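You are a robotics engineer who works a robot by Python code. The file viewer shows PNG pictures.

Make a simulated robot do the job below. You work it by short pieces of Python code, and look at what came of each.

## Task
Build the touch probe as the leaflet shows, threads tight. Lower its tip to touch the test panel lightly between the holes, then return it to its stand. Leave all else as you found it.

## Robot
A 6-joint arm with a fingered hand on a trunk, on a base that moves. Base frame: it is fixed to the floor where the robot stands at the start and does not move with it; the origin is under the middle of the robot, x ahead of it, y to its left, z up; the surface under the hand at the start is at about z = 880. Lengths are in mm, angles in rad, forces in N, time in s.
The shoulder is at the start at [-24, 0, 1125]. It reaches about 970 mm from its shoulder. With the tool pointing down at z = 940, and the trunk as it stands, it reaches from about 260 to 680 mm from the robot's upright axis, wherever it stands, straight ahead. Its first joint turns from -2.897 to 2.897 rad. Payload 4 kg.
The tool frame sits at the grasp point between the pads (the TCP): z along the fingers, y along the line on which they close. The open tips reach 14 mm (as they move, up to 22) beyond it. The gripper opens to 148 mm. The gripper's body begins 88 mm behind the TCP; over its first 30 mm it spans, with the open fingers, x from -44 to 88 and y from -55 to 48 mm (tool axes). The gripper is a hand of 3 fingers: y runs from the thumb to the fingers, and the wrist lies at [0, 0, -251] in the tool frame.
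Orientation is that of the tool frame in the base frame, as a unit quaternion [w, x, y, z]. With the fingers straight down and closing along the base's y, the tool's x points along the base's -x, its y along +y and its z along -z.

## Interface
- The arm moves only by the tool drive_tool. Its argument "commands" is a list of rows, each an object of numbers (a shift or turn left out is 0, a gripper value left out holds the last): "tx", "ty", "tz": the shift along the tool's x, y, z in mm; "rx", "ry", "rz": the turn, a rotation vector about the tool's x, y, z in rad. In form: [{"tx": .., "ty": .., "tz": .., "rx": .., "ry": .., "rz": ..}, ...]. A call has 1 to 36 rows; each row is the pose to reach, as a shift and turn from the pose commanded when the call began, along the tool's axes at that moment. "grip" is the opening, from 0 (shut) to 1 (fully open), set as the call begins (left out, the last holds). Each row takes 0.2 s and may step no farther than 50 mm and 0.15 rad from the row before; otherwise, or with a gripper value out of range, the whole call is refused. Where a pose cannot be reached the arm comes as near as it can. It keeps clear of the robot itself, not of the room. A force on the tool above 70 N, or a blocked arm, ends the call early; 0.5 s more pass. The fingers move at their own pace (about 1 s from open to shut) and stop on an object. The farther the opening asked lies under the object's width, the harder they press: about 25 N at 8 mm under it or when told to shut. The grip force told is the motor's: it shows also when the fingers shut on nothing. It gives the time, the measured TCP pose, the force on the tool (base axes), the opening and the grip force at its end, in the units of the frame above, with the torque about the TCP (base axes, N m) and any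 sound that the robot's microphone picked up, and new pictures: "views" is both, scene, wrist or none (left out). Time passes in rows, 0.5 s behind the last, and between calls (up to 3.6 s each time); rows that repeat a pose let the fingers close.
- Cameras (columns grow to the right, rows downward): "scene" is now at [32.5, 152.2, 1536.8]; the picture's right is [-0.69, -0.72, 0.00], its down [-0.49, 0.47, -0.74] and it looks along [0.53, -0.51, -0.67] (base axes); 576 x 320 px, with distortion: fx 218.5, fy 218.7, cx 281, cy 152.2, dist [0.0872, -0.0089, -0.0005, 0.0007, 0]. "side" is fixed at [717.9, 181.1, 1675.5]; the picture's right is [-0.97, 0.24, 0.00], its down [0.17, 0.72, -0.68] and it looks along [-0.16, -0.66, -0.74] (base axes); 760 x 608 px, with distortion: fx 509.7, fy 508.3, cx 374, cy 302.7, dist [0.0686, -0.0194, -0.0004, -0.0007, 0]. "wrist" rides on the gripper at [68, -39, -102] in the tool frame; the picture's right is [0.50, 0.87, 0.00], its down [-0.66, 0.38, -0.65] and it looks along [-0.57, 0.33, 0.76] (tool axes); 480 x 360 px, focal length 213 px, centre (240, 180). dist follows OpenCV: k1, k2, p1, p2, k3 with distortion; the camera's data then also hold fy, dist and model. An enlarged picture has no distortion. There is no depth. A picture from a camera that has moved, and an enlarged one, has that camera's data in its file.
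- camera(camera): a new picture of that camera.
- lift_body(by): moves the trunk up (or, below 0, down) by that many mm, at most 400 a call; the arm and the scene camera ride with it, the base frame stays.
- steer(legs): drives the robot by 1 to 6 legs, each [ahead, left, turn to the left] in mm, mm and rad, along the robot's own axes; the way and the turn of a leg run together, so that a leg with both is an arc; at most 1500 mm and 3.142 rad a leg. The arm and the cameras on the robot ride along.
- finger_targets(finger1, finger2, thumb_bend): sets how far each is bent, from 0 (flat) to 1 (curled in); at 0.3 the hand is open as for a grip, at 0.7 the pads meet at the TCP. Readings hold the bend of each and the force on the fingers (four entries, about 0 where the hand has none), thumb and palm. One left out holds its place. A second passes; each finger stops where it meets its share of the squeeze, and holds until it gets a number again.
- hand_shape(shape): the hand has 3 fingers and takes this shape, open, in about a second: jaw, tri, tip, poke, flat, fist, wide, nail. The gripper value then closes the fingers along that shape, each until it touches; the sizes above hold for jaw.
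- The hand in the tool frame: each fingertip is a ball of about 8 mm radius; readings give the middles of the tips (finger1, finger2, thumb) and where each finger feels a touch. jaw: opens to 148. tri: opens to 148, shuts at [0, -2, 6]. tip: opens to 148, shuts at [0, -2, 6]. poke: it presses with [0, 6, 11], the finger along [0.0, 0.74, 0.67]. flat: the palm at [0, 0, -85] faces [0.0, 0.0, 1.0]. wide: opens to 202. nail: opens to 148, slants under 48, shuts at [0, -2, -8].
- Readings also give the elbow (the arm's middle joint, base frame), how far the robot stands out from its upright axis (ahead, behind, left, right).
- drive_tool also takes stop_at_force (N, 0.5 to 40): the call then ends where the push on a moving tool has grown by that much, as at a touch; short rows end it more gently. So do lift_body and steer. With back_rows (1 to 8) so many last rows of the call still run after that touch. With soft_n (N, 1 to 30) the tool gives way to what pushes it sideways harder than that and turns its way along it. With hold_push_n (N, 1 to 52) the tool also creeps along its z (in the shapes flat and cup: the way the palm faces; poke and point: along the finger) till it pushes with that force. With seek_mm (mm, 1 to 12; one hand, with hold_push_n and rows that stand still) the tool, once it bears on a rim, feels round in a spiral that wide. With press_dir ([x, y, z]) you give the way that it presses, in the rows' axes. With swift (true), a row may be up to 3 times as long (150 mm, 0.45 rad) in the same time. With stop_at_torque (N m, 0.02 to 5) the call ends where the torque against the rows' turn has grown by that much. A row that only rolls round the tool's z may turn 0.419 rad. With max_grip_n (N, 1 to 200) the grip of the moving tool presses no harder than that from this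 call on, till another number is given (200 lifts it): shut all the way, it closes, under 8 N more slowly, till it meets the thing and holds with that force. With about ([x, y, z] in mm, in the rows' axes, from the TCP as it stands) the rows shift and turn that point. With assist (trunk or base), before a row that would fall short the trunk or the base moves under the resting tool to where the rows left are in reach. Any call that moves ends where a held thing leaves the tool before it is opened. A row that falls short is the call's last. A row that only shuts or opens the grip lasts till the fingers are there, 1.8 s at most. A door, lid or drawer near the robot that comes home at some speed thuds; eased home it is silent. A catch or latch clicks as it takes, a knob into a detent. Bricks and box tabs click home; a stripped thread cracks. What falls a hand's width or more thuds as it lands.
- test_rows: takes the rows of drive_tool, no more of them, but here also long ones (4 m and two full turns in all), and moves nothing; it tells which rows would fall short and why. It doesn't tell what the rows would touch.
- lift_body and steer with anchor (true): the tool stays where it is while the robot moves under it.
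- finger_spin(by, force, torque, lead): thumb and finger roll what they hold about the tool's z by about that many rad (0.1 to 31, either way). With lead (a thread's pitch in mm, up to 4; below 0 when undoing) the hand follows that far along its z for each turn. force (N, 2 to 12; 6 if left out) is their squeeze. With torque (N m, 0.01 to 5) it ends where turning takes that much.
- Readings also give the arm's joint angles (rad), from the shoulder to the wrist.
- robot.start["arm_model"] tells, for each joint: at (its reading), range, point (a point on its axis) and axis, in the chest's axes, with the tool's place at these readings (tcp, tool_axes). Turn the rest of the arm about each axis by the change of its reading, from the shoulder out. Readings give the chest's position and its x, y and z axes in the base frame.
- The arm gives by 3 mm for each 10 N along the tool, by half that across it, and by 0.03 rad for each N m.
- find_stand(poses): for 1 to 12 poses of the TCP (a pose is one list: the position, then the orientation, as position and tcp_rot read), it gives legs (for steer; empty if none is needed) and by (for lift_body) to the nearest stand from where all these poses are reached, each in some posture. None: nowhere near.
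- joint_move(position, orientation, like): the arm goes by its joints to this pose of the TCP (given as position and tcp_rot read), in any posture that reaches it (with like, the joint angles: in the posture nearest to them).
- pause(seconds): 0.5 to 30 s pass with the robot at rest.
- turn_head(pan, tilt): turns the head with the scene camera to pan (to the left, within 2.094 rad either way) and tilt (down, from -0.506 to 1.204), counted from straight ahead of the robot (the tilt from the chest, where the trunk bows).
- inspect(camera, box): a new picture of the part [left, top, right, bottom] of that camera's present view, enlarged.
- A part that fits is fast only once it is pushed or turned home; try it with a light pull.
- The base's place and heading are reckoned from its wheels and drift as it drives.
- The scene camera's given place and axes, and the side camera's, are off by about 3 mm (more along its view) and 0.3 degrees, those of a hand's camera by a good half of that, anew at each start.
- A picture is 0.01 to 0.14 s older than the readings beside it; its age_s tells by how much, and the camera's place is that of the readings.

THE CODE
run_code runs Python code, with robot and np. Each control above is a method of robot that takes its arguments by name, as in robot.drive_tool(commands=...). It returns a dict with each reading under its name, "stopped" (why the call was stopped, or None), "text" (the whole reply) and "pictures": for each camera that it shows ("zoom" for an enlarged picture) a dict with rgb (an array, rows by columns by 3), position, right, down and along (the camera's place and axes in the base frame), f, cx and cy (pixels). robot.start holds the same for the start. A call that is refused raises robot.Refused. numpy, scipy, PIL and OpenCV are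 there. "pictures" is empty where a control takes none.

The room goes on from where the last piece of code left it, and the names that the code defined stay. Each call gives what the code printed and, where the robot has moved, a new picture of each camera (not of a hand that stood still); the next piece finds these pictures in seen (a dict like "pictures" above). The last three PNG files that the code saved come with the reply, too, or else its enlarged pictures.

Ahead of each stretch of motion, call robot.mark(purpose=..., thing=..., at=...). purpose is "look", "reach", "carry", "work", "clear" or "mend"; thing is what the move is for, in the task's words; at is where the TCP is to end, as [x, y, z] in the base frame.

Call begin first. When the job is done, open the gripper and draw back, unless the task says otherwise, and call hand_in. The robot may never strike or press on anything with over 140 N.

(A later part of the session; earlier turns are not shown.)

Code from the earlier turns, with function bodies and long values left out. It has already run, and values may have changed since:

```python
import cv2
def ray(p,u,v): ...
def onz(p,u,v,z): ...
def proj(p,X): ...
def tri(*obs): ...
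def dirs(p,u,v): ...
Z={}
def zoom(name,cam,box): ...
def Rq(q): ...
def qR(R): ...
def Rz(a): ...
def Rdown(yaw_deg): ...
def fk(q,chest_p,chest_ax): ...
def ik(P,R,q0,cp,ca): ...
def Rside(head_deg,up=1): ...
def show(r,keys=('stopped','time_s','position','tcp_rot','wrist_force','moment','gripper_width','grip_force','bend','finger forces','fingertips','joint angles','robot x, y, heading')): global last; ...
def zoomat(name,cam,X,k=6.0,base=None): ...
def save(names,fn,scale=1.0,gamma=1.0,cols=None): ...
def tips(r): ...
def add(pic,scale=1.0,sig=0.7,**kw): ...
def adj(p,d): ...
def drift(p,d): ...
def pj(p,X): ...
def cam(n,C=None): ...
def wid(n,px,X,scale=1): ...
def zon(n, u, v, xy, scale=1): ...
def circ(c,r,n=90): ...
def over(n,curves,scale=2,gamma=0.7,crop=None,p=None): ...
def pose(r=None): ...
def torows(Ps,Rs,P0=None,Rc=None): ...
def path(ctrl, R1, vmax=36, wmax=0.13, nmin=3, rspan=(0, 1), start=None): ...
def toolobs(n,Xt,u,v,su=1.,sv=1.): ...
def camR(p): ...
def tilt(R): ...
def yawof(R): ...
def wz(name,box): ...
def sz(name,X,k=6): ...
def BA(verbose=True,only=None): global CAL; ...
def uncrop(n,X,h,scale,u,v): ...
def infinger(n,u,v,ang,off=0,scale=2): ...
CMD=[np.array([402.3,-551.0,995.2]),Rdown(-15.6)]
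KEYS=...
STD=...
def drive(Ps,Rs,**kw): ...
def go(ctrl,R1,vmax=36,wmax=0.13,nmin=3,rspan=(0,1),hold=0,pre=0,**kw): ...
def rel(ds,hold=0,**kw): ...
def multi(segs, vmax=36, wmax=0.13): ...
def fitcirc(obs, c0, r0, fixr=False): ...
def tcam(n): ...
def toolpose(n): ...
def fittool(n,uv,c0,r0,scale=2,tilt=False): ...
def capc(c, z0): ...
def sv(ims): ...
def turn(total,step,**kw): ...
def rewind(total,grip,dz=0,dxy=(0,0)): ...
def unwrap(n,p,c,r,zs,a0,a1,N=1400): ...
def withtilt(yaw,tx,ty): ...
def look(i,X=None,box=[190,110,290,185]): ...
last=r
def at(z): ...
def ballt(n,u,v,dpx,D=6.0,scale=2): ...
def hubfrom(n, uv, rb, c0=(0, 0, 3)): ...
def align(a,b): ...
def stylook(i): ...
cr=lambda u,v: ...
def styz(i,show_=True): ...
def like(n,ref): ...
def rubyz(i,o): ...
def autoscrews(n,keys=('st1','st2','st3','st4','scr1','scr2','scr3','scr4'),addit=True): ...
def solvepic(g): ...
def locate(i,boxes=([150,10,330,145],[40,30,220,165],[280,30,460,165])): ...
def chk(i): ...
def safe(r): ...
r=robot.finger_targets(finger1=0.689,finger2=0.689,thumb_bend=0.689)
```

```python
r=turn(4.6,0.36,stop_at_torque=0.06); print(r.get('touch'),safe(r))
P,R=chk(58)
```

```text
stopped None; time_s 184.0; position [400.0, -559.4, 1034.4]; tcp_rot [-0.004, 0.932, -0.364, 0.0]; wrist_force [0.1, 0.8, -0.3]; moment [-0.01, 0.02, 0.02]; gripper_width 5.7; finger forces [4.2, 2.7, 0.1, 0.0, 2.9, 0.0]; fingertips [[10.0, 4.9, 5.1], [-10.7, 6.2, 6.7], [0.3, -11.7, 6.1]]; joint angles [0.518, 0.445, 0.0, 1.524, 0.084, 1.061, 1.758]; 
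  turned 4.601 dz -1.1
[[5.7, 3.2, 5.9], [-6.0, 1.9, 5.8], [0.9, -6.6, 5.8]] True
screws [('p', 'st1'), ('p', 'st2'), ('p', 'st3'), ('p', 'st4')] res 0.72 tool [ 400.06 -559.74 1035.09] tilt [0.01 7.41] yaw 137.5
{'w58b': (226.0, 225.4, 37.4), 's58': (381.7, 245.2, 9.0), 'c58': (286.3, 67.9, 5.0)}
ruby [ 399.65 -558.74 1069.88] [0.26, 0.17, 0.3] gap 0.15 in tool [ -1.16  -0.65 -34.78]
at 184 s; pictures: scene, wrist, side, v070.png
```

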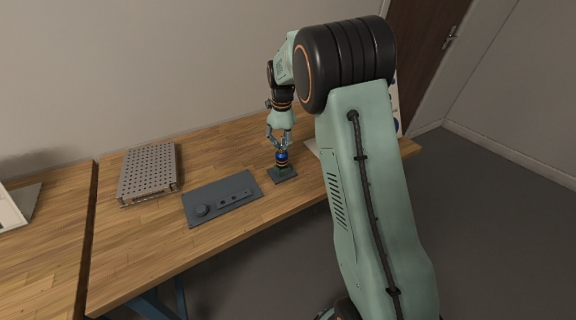

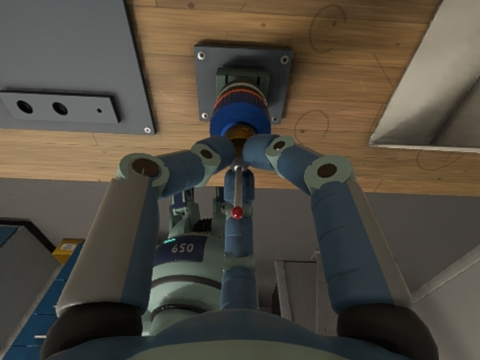

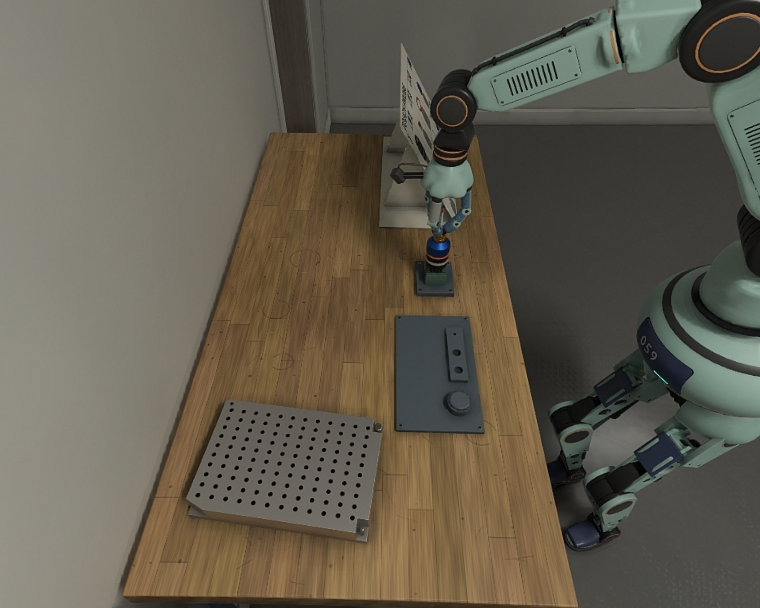

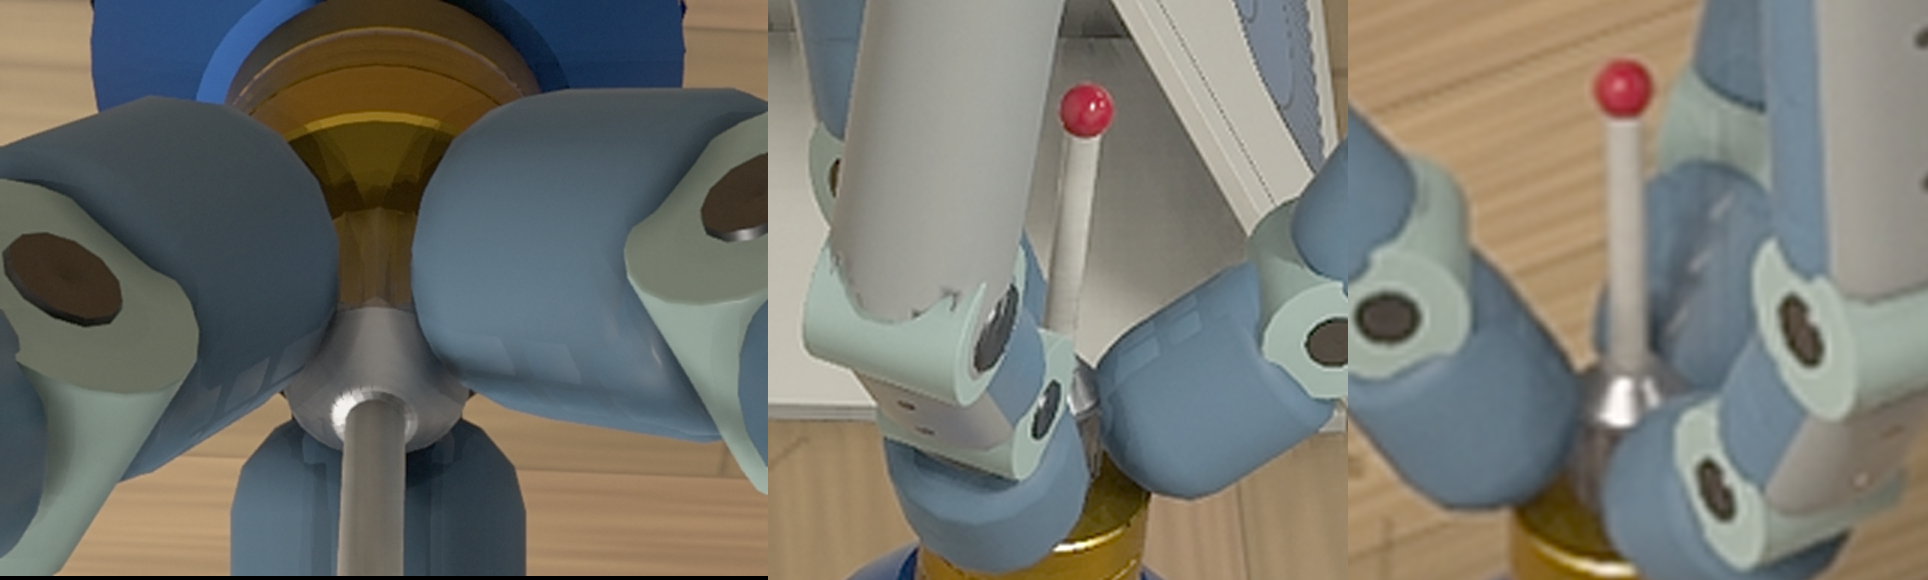

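```python
r=robot.finger_targets(finger1=0.698,finger2=0.698,thumb_bend=0.698); show(r,KEYS); print(r.get('touch'),safe(r)); print([ (k,r[k]) for k in r if k not in STD])
if safe(r):
    r=turn(1.1,0.11,stop_at_torque=0.10); print(r.get('touch'),safe(r))
P,R=chk(59)
```

```text
stopped None; time_s 184.9; position [400.4, -560.0, 1036.3]; tcp_rot [-0.004, 0.932, -0.362, 0.001]; wrist_force [0.8, 1.3, 1.3]; mean force [0.19, 0.06, 1.85]; moment [0.01, -0.03, -0.04]; gripper_width 4.6; finger forces [6.9, 7.2, 0.0, 0.0, 8.3, 0.0]; fingertips [[9.2, 6.8, 8.2], [-10.9, 7.5, 7.5], [0.8, -9.8, 7.2]]; joint angles [0.518, 0.443, 0.0, 1.522, 0.084, 1.063, 1.754]; 
[[4.6, 4.3, 8.2], [-4.4, 4.3, 8.1], [0.6, -4.5, 7.1]] False
[]
screws [('p', 'st1'), ('p', 'st2'), ('p', 'st3'), ('p', 'st4')] res 0.48 tool [ 399.87 -559.31 1036.16] tilt [2.36 5.6 ] yaw 137.7
{'w59b': (252.8, 215.8, 36.9), 's59': (382.0, 241.5, 9.2), 'c59': (289.9, 67.4, 4.9)}
ruby [ 398.79 -560.52 1069.83] [0.3, 0.16, 0.2] gap 0.1 in tool [ -0.05   1.43 -33.68]
at 185 s; pictures: scene, wrist, side, v071.png
```

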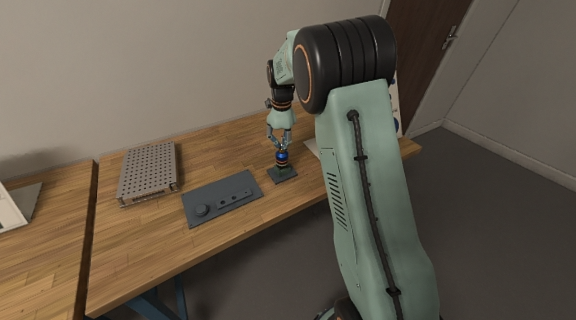

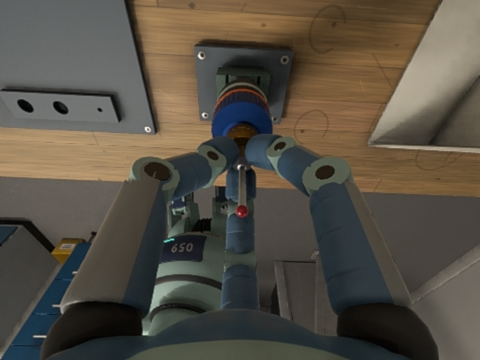

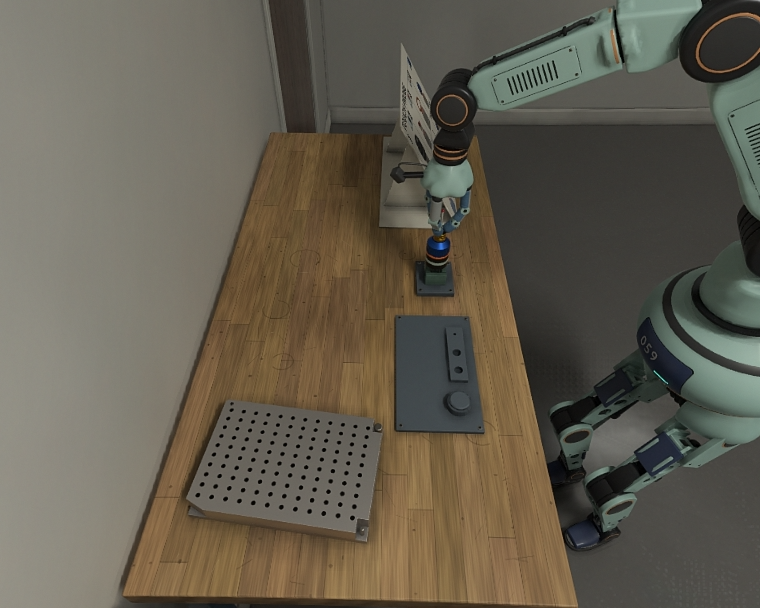

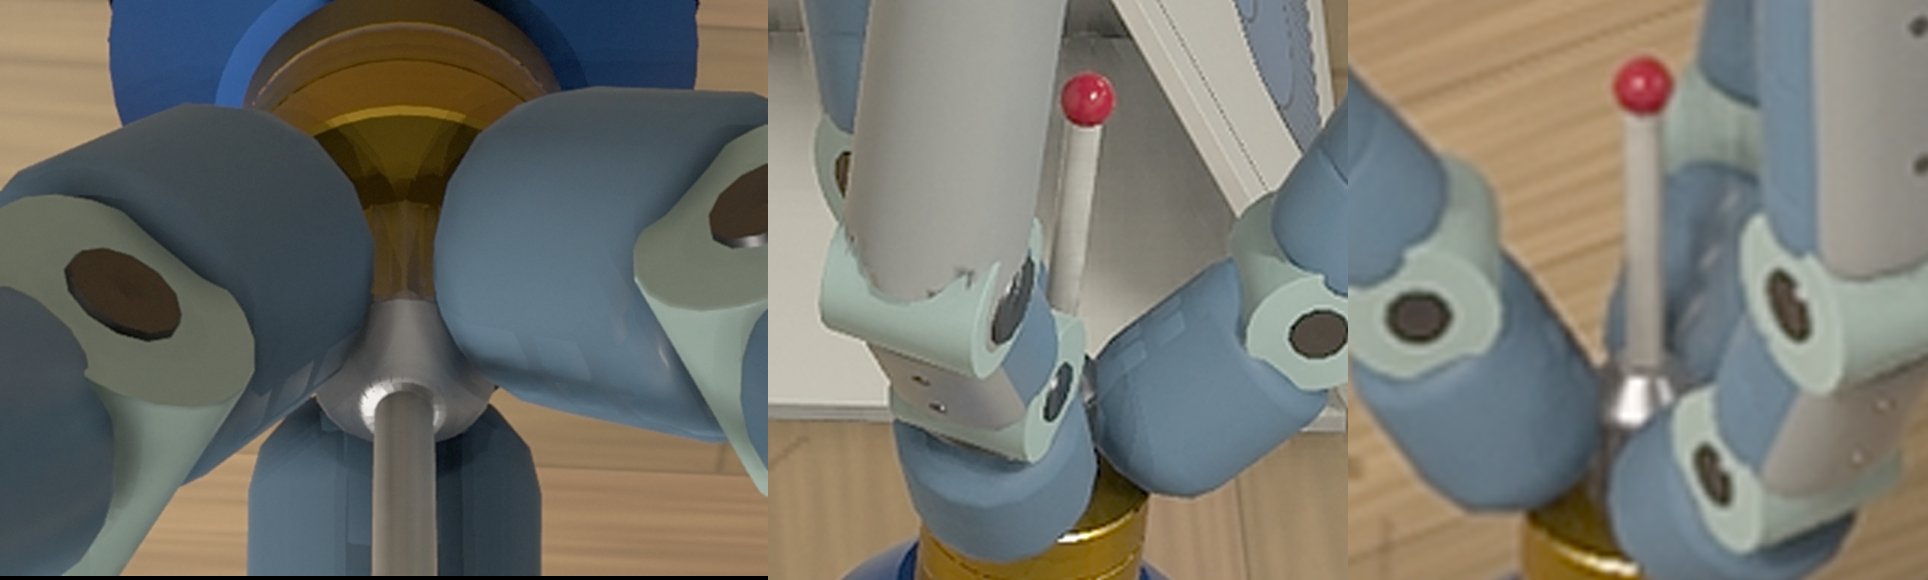

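```python
r=turn(1.1,0.11,stop_at_torque=0.10); print(r.get('touch'),safe(r))
P,R=chk(60)
```

```text
stopped None; time_s 187.2; position [399.2, -558.9, 1036.4]; tcp_rot [0.005, -0.605, 0.796, 0.002]; wrist_force [0.1, -1.2, 2.7]; moment [0.01, -0.05, 0.0]; gripper_width 4.5; finger forces [7.3, 7.0, 0.0, 0.1, 8.4, 0.0]; fingertips [[10.1, 6.7, 7.6], [-10.9, 7.5, 7.5], [0.8, -9.8, 7.2]]; joint angles [0.52, 0.442, 0.0, 1.525, 0.087, 1.061, 2.852]; 
  turned 1.098 dz 0.1
[[4.6, 3.9, 8.2], [-5.4, 2.5, 7.4], [-0.5, -3.9, 6.4]] False
screws [('p', 'st1'), ('p', 'st3'), ('p', 'st4')] res 0.63 tool [ 399.02 -560.15 1036.12] tilt [ 4.46 12.06] yaw 74.6
{'w60b': (255.8, 222.6, 36.2), 's60': (388.6, 244.2, 8.9), 'c60': (290.6, 70.0, 4.7)}
ruby [ 397.06 -559.22 1069.56] [0.2, 0.14, 0.25] gap -0.17 in tool [ -0.81   2.1  -33.43]
at 187 s; pictures: scene, wrist, side, v072.png
```

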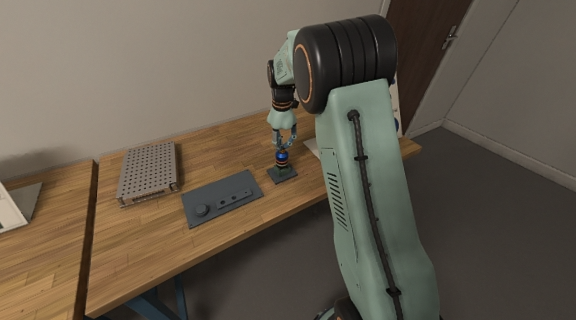

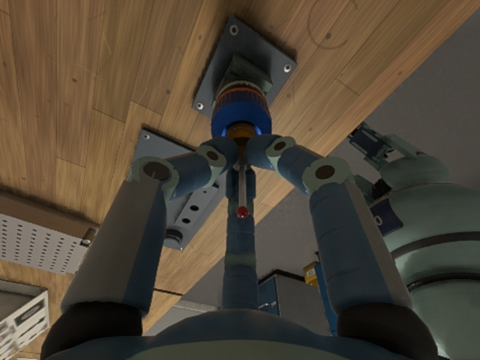

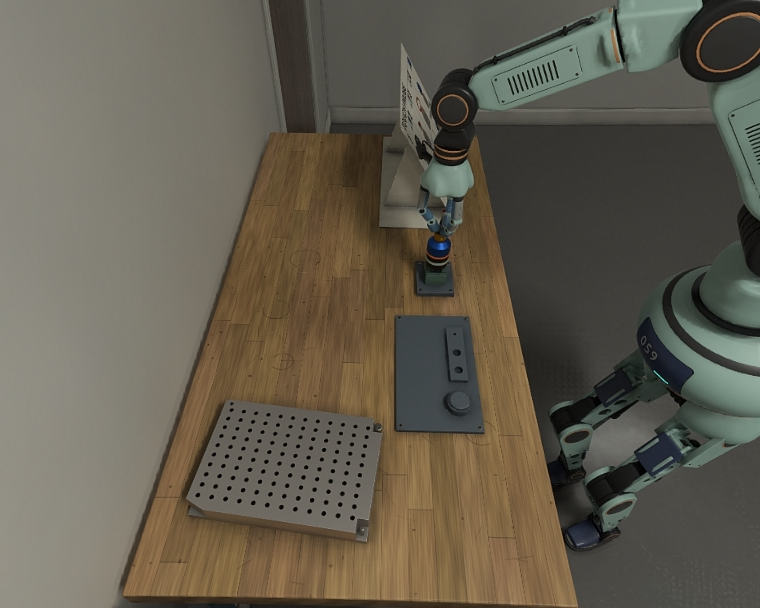

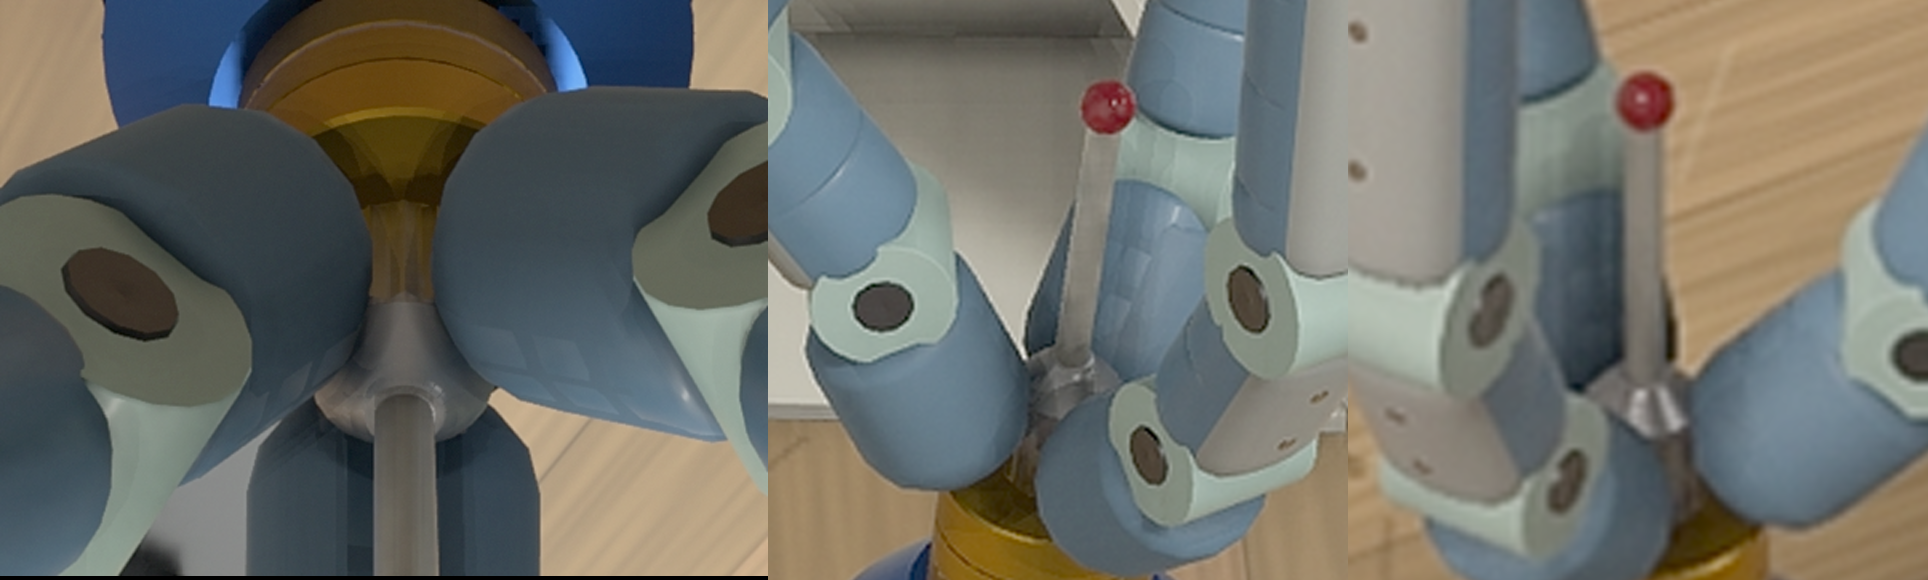

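```python
CMD[1]=Rdown(yawof(pose(last)[1]))
r=rewind(4.9,0.17)
P,R=chk(61)
```

```text
stopped None; time_s 190.2; position [399.5, -559.0, 1036.1]; tcp_rot [-0.001, 0.04, 0.999, 0.004]; wrist_force [-0.4, 0.7, -0.3]; moment [-0.03, -0.02, 0.02]; gripper_width 25.9; finger forces [0.1, 0.0, 0.0, 0.1, 0.0, 0.1]; fingertips [[18.6, 10.1, 6.0], [-17.9, 10.4, 5.8], [0.1, -21.0, 5.4]]; joint angles [0.518, 0.445, 0.0, 1.52, 0.084, 1.065, -2.049]; 
screws [('p', 'st2'), ('p', 'st3'), ('p', 'st4'), ('q', 'scr3')] res 0.68 tool [ 399.35 -559.91 1035.74] tilt [0.44 9.59] yaw -4.4
{'w61b': (232.7, 212.9, 36.3), 's61': (381.0, 242.5, 9.2)}
ruby [ 399.08 -560.76 1069.64] [0.27, 0.27] gap -0.09 in tool [  0.22  -0.54 -33.91]
at 190 s; pictures: scene, wrist, side, v073.png
```

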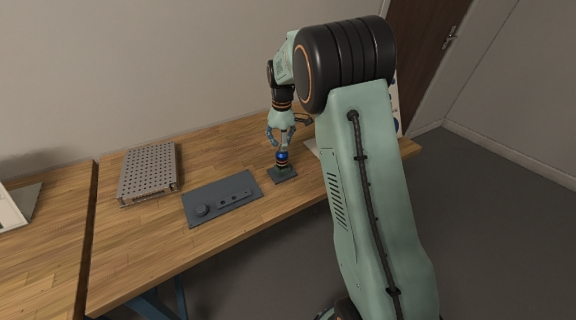

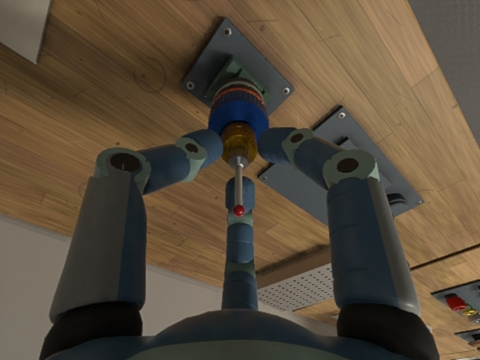

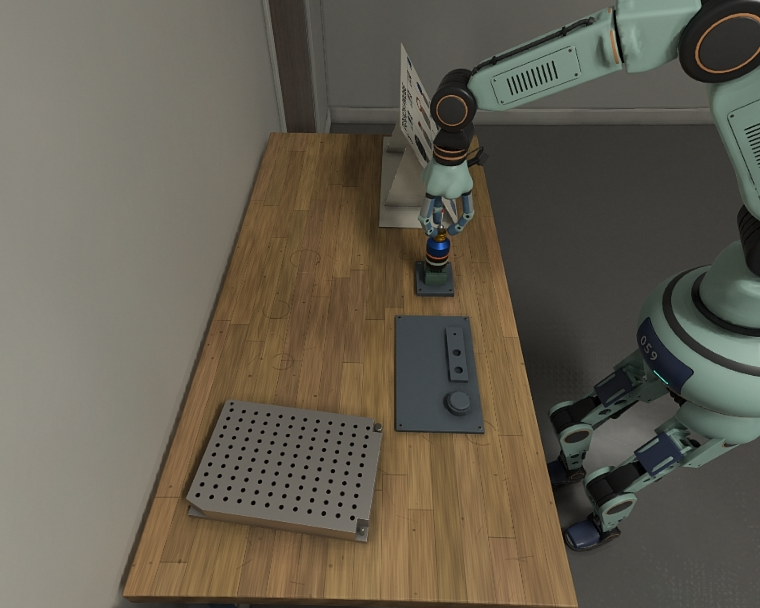

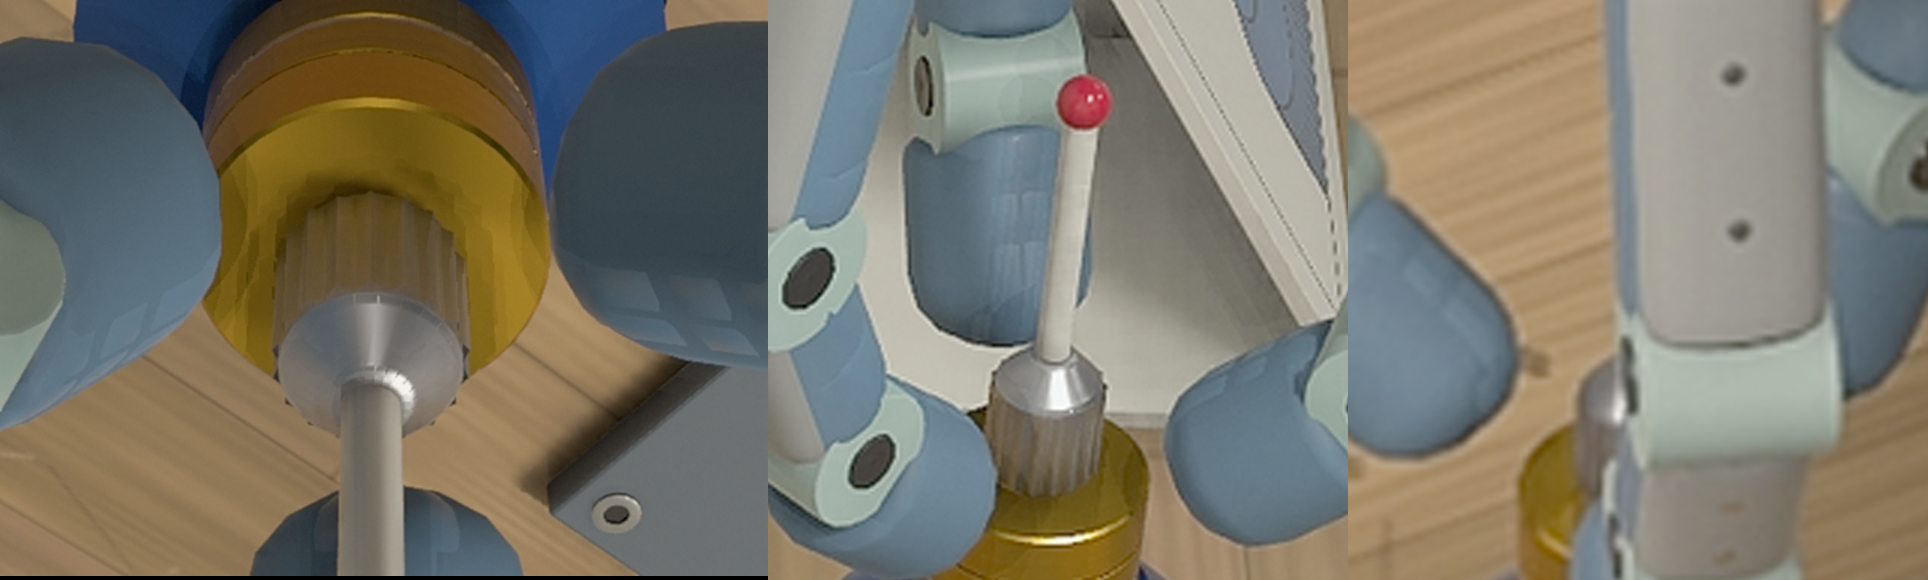

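```python
r=robot.finger_targets(finger1=0.697,finger2=0.697,thumb_bend=0.697); show(r,KEYS); print(r.get('touch'),safe(r)); print([ (k,r[k]) for k in r if k not in STD])
wz('k0',[200,125,280,185])
T=np.array(r['touch'],float)
if T[:,2].max()<9.5 and np.abs(r['mean force']).max()<3.5:
    r=turn(1.8,0.12,stop_at_torque=0.10); print(r.get('touch'),safe(r))
P,R=chk(62)
sv([over('k0',[],1.6,0.6),over('w62a',[],1.6,0.6)])
```

```text
stopped None; time_s 191.4; position [399.0, -559.3, 1034.8]; tcp_rot [0.0, 0.043, 0.999, 0.003]; wrist_force [-0.3, -0.2, 0.2]; mean force [0.04, -0.2, -0.24]; moment [0.02, -0.02, 0.04]; gripper_width 4.7; finger forces [6.5, 6.3, 0.1, 0.1, 6.6, 0.0]; fingertips [[10.4, 6.1, 6.9], [-10.4, 6.9, 6.9], [0.0, -10.2, 5.5]]; joint angles [0.518, 0.445, 0.0, 1.52, 0.084, 1.065, -2.044]; 
[[5.9, 3.3, 7.1], [-7.0, 3.0, 7.1], [0.0, -5.3, 6.0]] True
[]
stopped None; time_s 195.2; position [399.4, -559.2, 1034.6]; tcp_rot [-0.002, 0.809, 0.588, 0.003]; wrist_force [0.8, -0.2, 0.9]; moment [-0.02, -0.03, 0.05]; gripper_width 4.1; finger forces [7.4, 5.9, 0.1, 0.0, 7.4, 0.0]; fingertips [[10.4, 3.7, 7.7], [-9.4, 5.0, 7.1], [-0.5, -11.1, 6.3]]; joint angles [0.518, 0.445, 0.0, 1.524, 0.084, 1.059, -0.246]; 
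  turned 1.798 dz -0.2
[[5.4, 1.6, 6.3], [-5.6, 3.0, 6.7], [1.5, -5.8, 6.2]] True
screws [('p', 'st1'), ('p', 'st2'), ('p', 'st4')] res 1.21 tool [ 399.68 -559.51 1035.19] tilt [4.34 6.24] yaw -107.7
{'w62b': (249.9, 215.4, 36.5), 's62': (379.0, 246.0, 8.9), 'c62': (285.9, 67.5, 4.8)}
ruby [ 400.21 -558.84 1069.82] [0.07, 0.14, 0.12] gap 0.09 in tool [  1.06   0.38 -34.62]
at 195 s; pictures: scene, wrist, side, v074.png, v075.png
```

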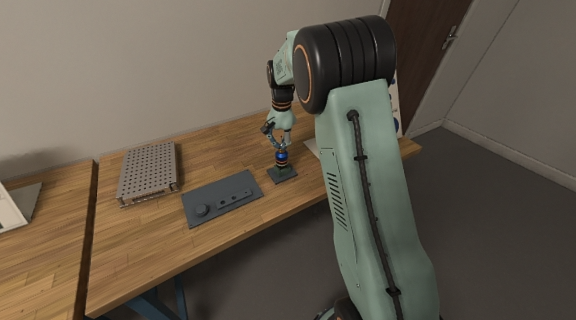

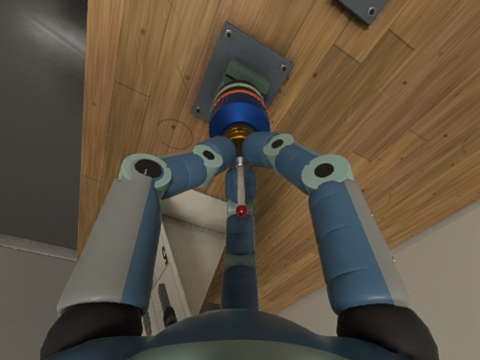

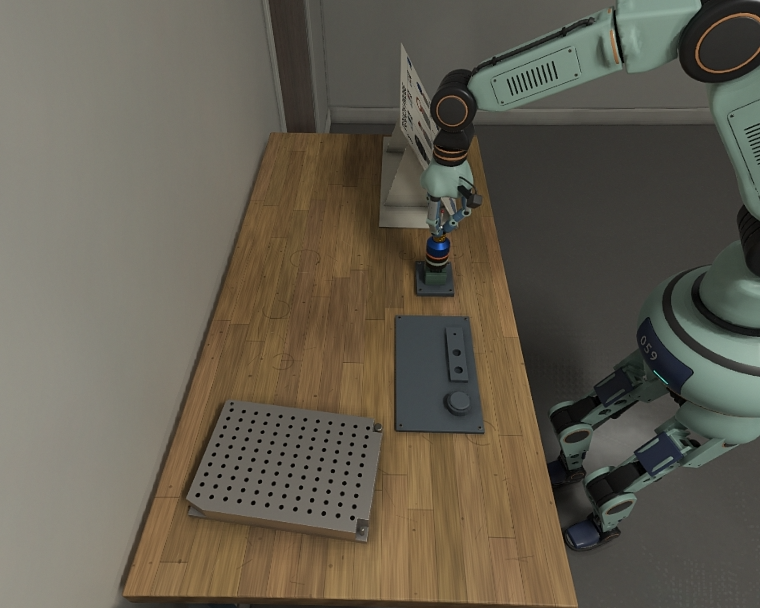

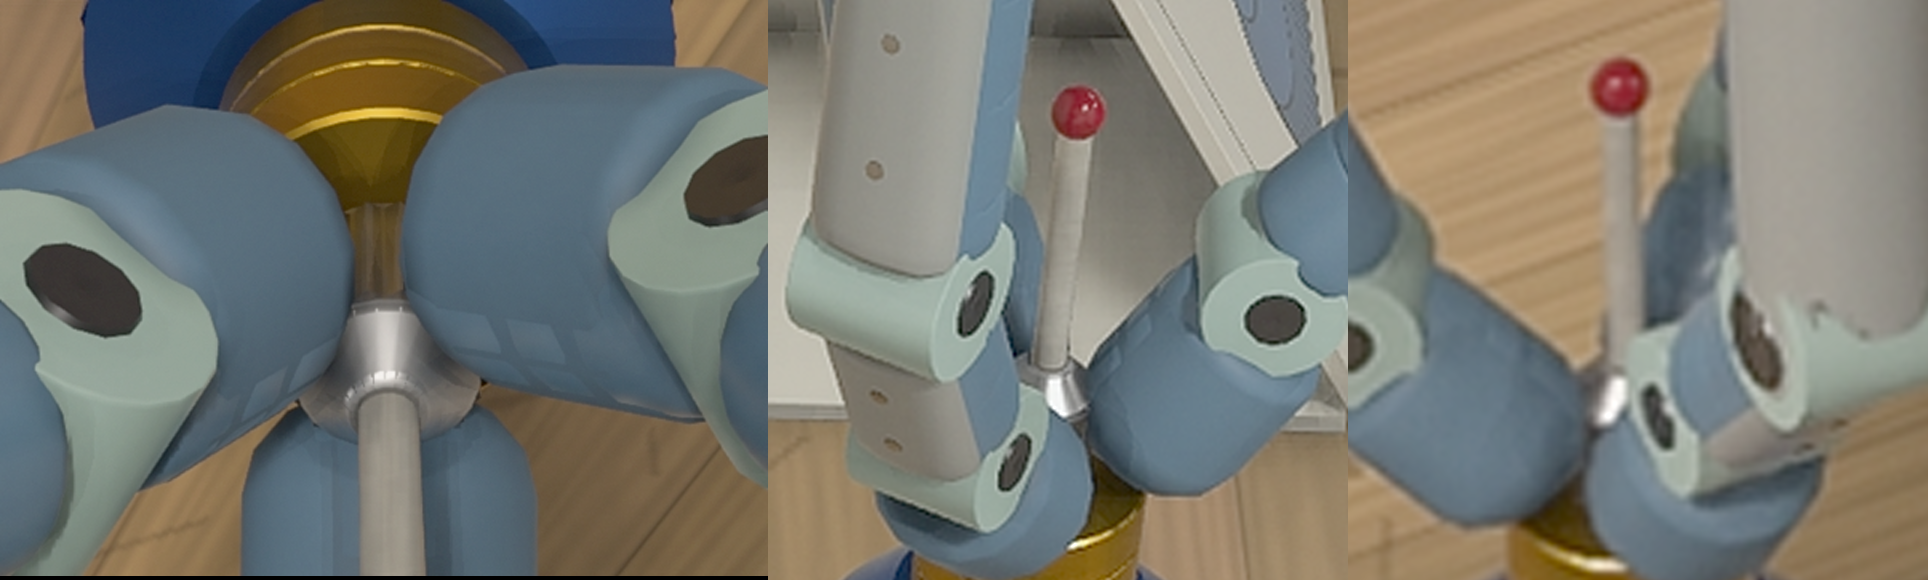

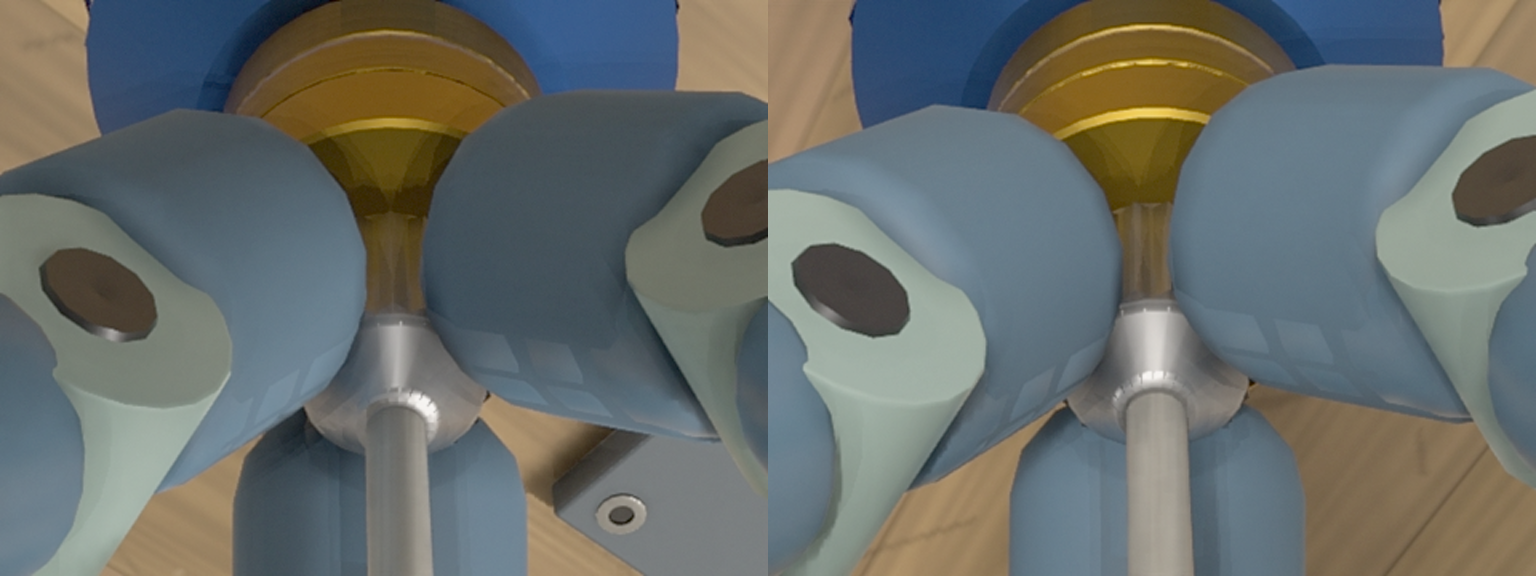

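```python
def cropk(n,c,h=75,s=5,g=0.6):
    im=Z[n]['rgb'][int(c[1]-h*1.3):int(c[1]+h*0.7),int(c[0]-h):int(c[0]+h)].astype(float)
    im=(255*(im/im.max())**g).astype(np.uint8); return cv2.resize(im,None,fx=s,fy=s,interpolation=cv2.INTER_CUBIC)
print(Z['k0']['rgb'].shape)
a=cropk('k0',(248,238)); b=cropk('w62a',(244,229))
from PIL import Image
try: sv([a,b])
except Exception as e: print(e); sv([Image.fromarray(a),Image.fromarray(b)])
print(robot.camera(camera='wrist')['text'])
```

```text
(360, 480, 3)
taken
at 195 s; pictures: v076.png
```

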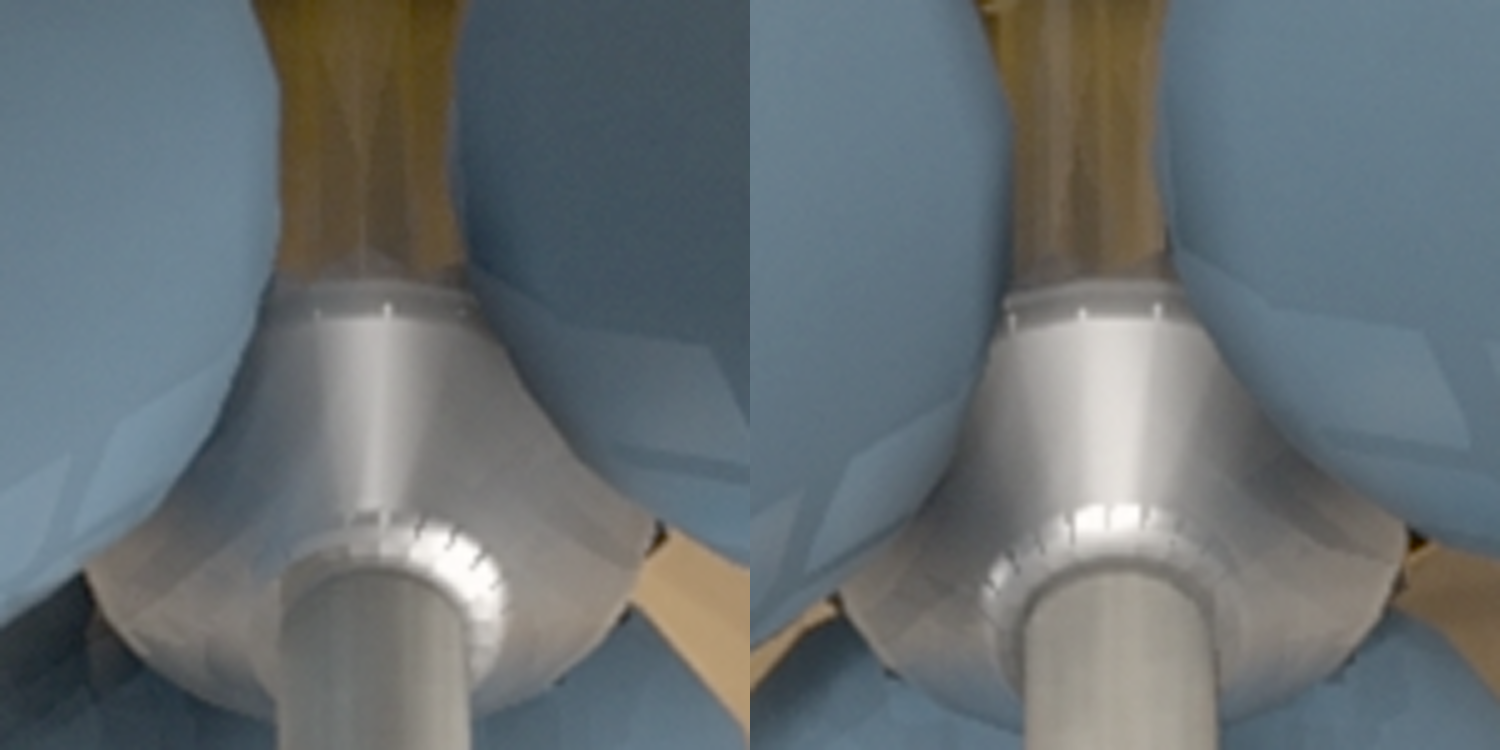

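```python
r=robot.finger_targets(finger1=0.704,finger2=0.704,thumb_bend=0.704); show(r,KEYS); print(r.get('touch'),safe(r)); print([ (k,r[k]) for k in r if k not in STD])
wz('k1',[200,125,280,185])
T=np.array(r['touch'],float)
if T[:,2].max()<10 and np.abs(r['mean force']).max()<4.5:
    r=turn(0.4,0.05,stop_at_torque=0.08); print(r.get('touch'),safe(r))
wz('k2',[200,125,280,185])
sv([cropk('k1',(244,229)),cropk('k2',(244,229))])
sv([over('k1',[],1.6,0.6),over('k2',[],1.6,0.6)])
```

```text
stopped None; time_s 196.9; position [399.5, -559.7, 1036.1]; tcp_rot [0.001, 0.808, 0.589, 0.003]; wrist_force [0.5, -1.2, 2.3]; mean force [-0.58, -0.4, 1.03]; moment [-0.08, -0.06, 0.06]; gripper_width 3.7; finger forces [7.5, 12.8, 0.1, 0.0, 9.6, 0.0]; fingertips [[10.0, 4.0, 6.8], [-10.1, 4.6, 7.9], [-0.5, -11.1, 6.3]]; joint angles [0.517, 0.442, 0.0, 1.525, 0.082, 1.058, -0.244]; 
[[5.5, 1.3, 6.8], [-7.5, 2.5, 11.3], [0.3, -6.5, 5.8]] False
[]
at 197 s; pictures: scene, wrist, side, v077.png, v078.png
```

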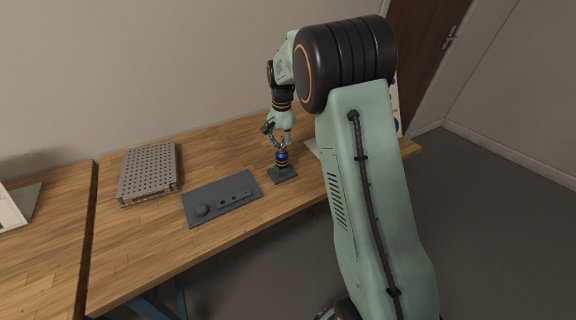

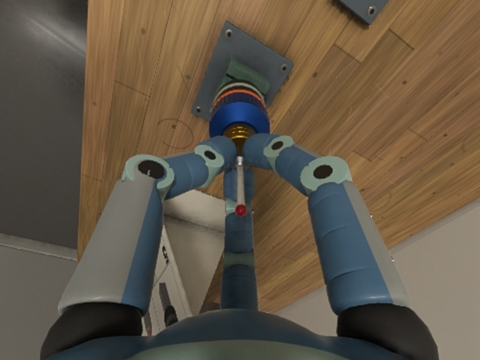

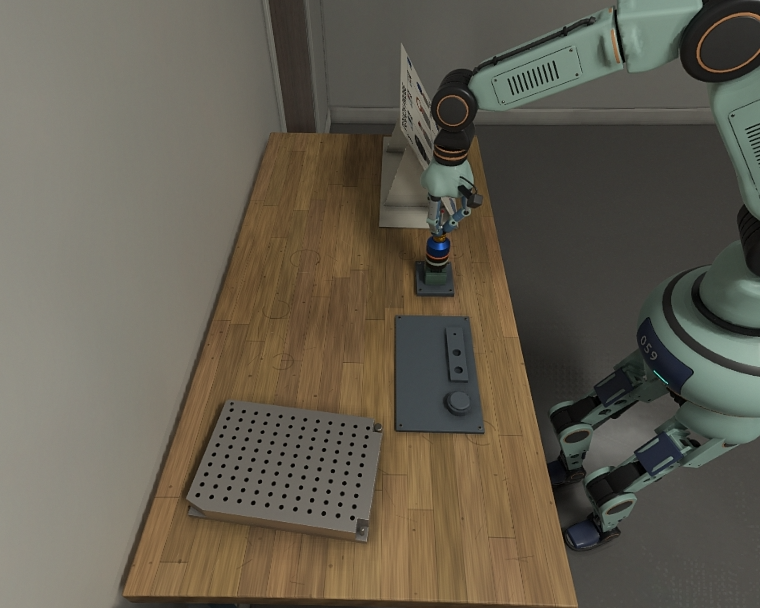

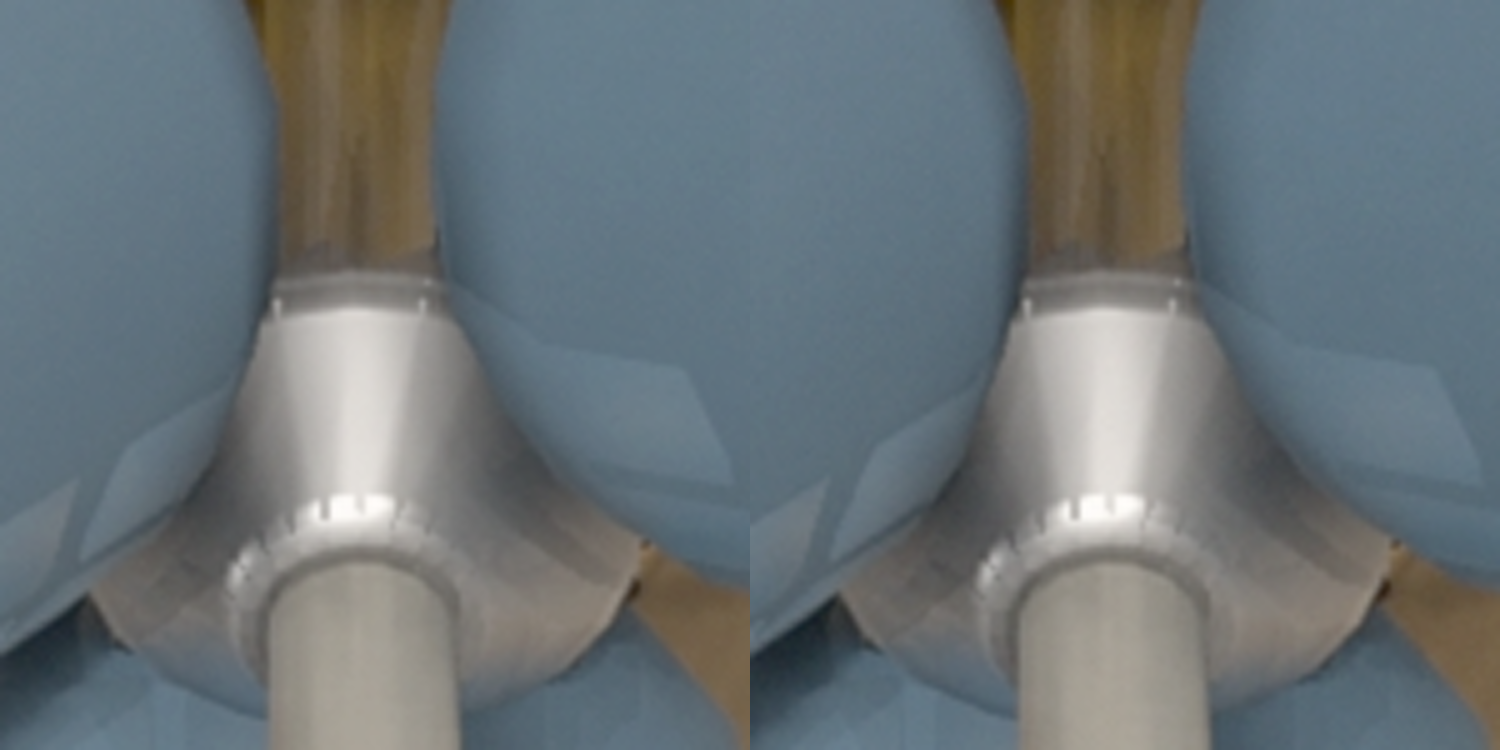

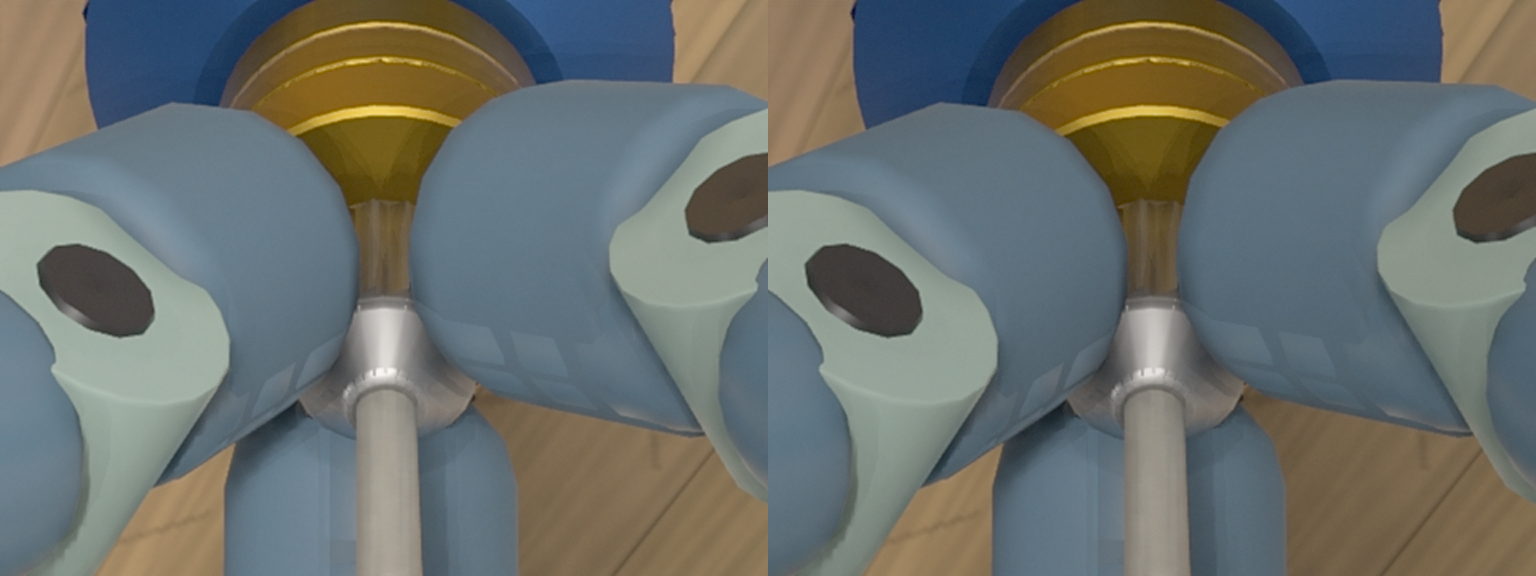

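```python
CMD[1]=Rdown(yawof(pose(last)[1]))
t=CMD[1].T@np.array([-0.4,-0.6,1.3]); sh=dict(tx=float(t[0]),ty=float(t[1]),tz=float(t[2]))
r=robot.drive_tool(commands=[{},sh],grip=0.11); show(r,KEYS); print([ (k,r[k]) for k in r if k not in STD])
P,R=chk(63)
```

```text
stopped None; time_s 198.5; position [399.9, -559.2, 1037.2]; tcp_rot [-0.002, 0.809, 0.588, 0.004]; wrist_force [-0.2, 0.2, 0.5]; moment [0.01, 0.01, -0.01]; gripper_width 16.9; finger forces [0.0, 0.0, 0.1, 0.0, 0.0, 0.1]; fingertips [[15.2, 8.0, 6.3], [-14.2, 7.4, 6.4], [0.1, -16.7, 6.5]]; joint angles [0.518, 0.442, 0.0, 1.524, 0.084, 1.063, -0.246]; 
[]
screws [('p', 'st1'), ('p', 'st2'), ('p', 'st4')] res 1.33 tool [ 398.69 -559.72 1036.51] tilt [3.55 5.93] yaw -107.8
{'w63b': (243.8, 208.9, 35.7), 's63': (381.0, 243.0, 8.9), 'c63': (289.2, 67.7, 4.8)}
ruby [ 399.   -560.28 1069.58] [0.14, 0.13, 0.01] gap -0.15 in tool [ -0.22   0.51 -33.07]
at 199 s; pictures: scene, wrist, side, v079.png
```

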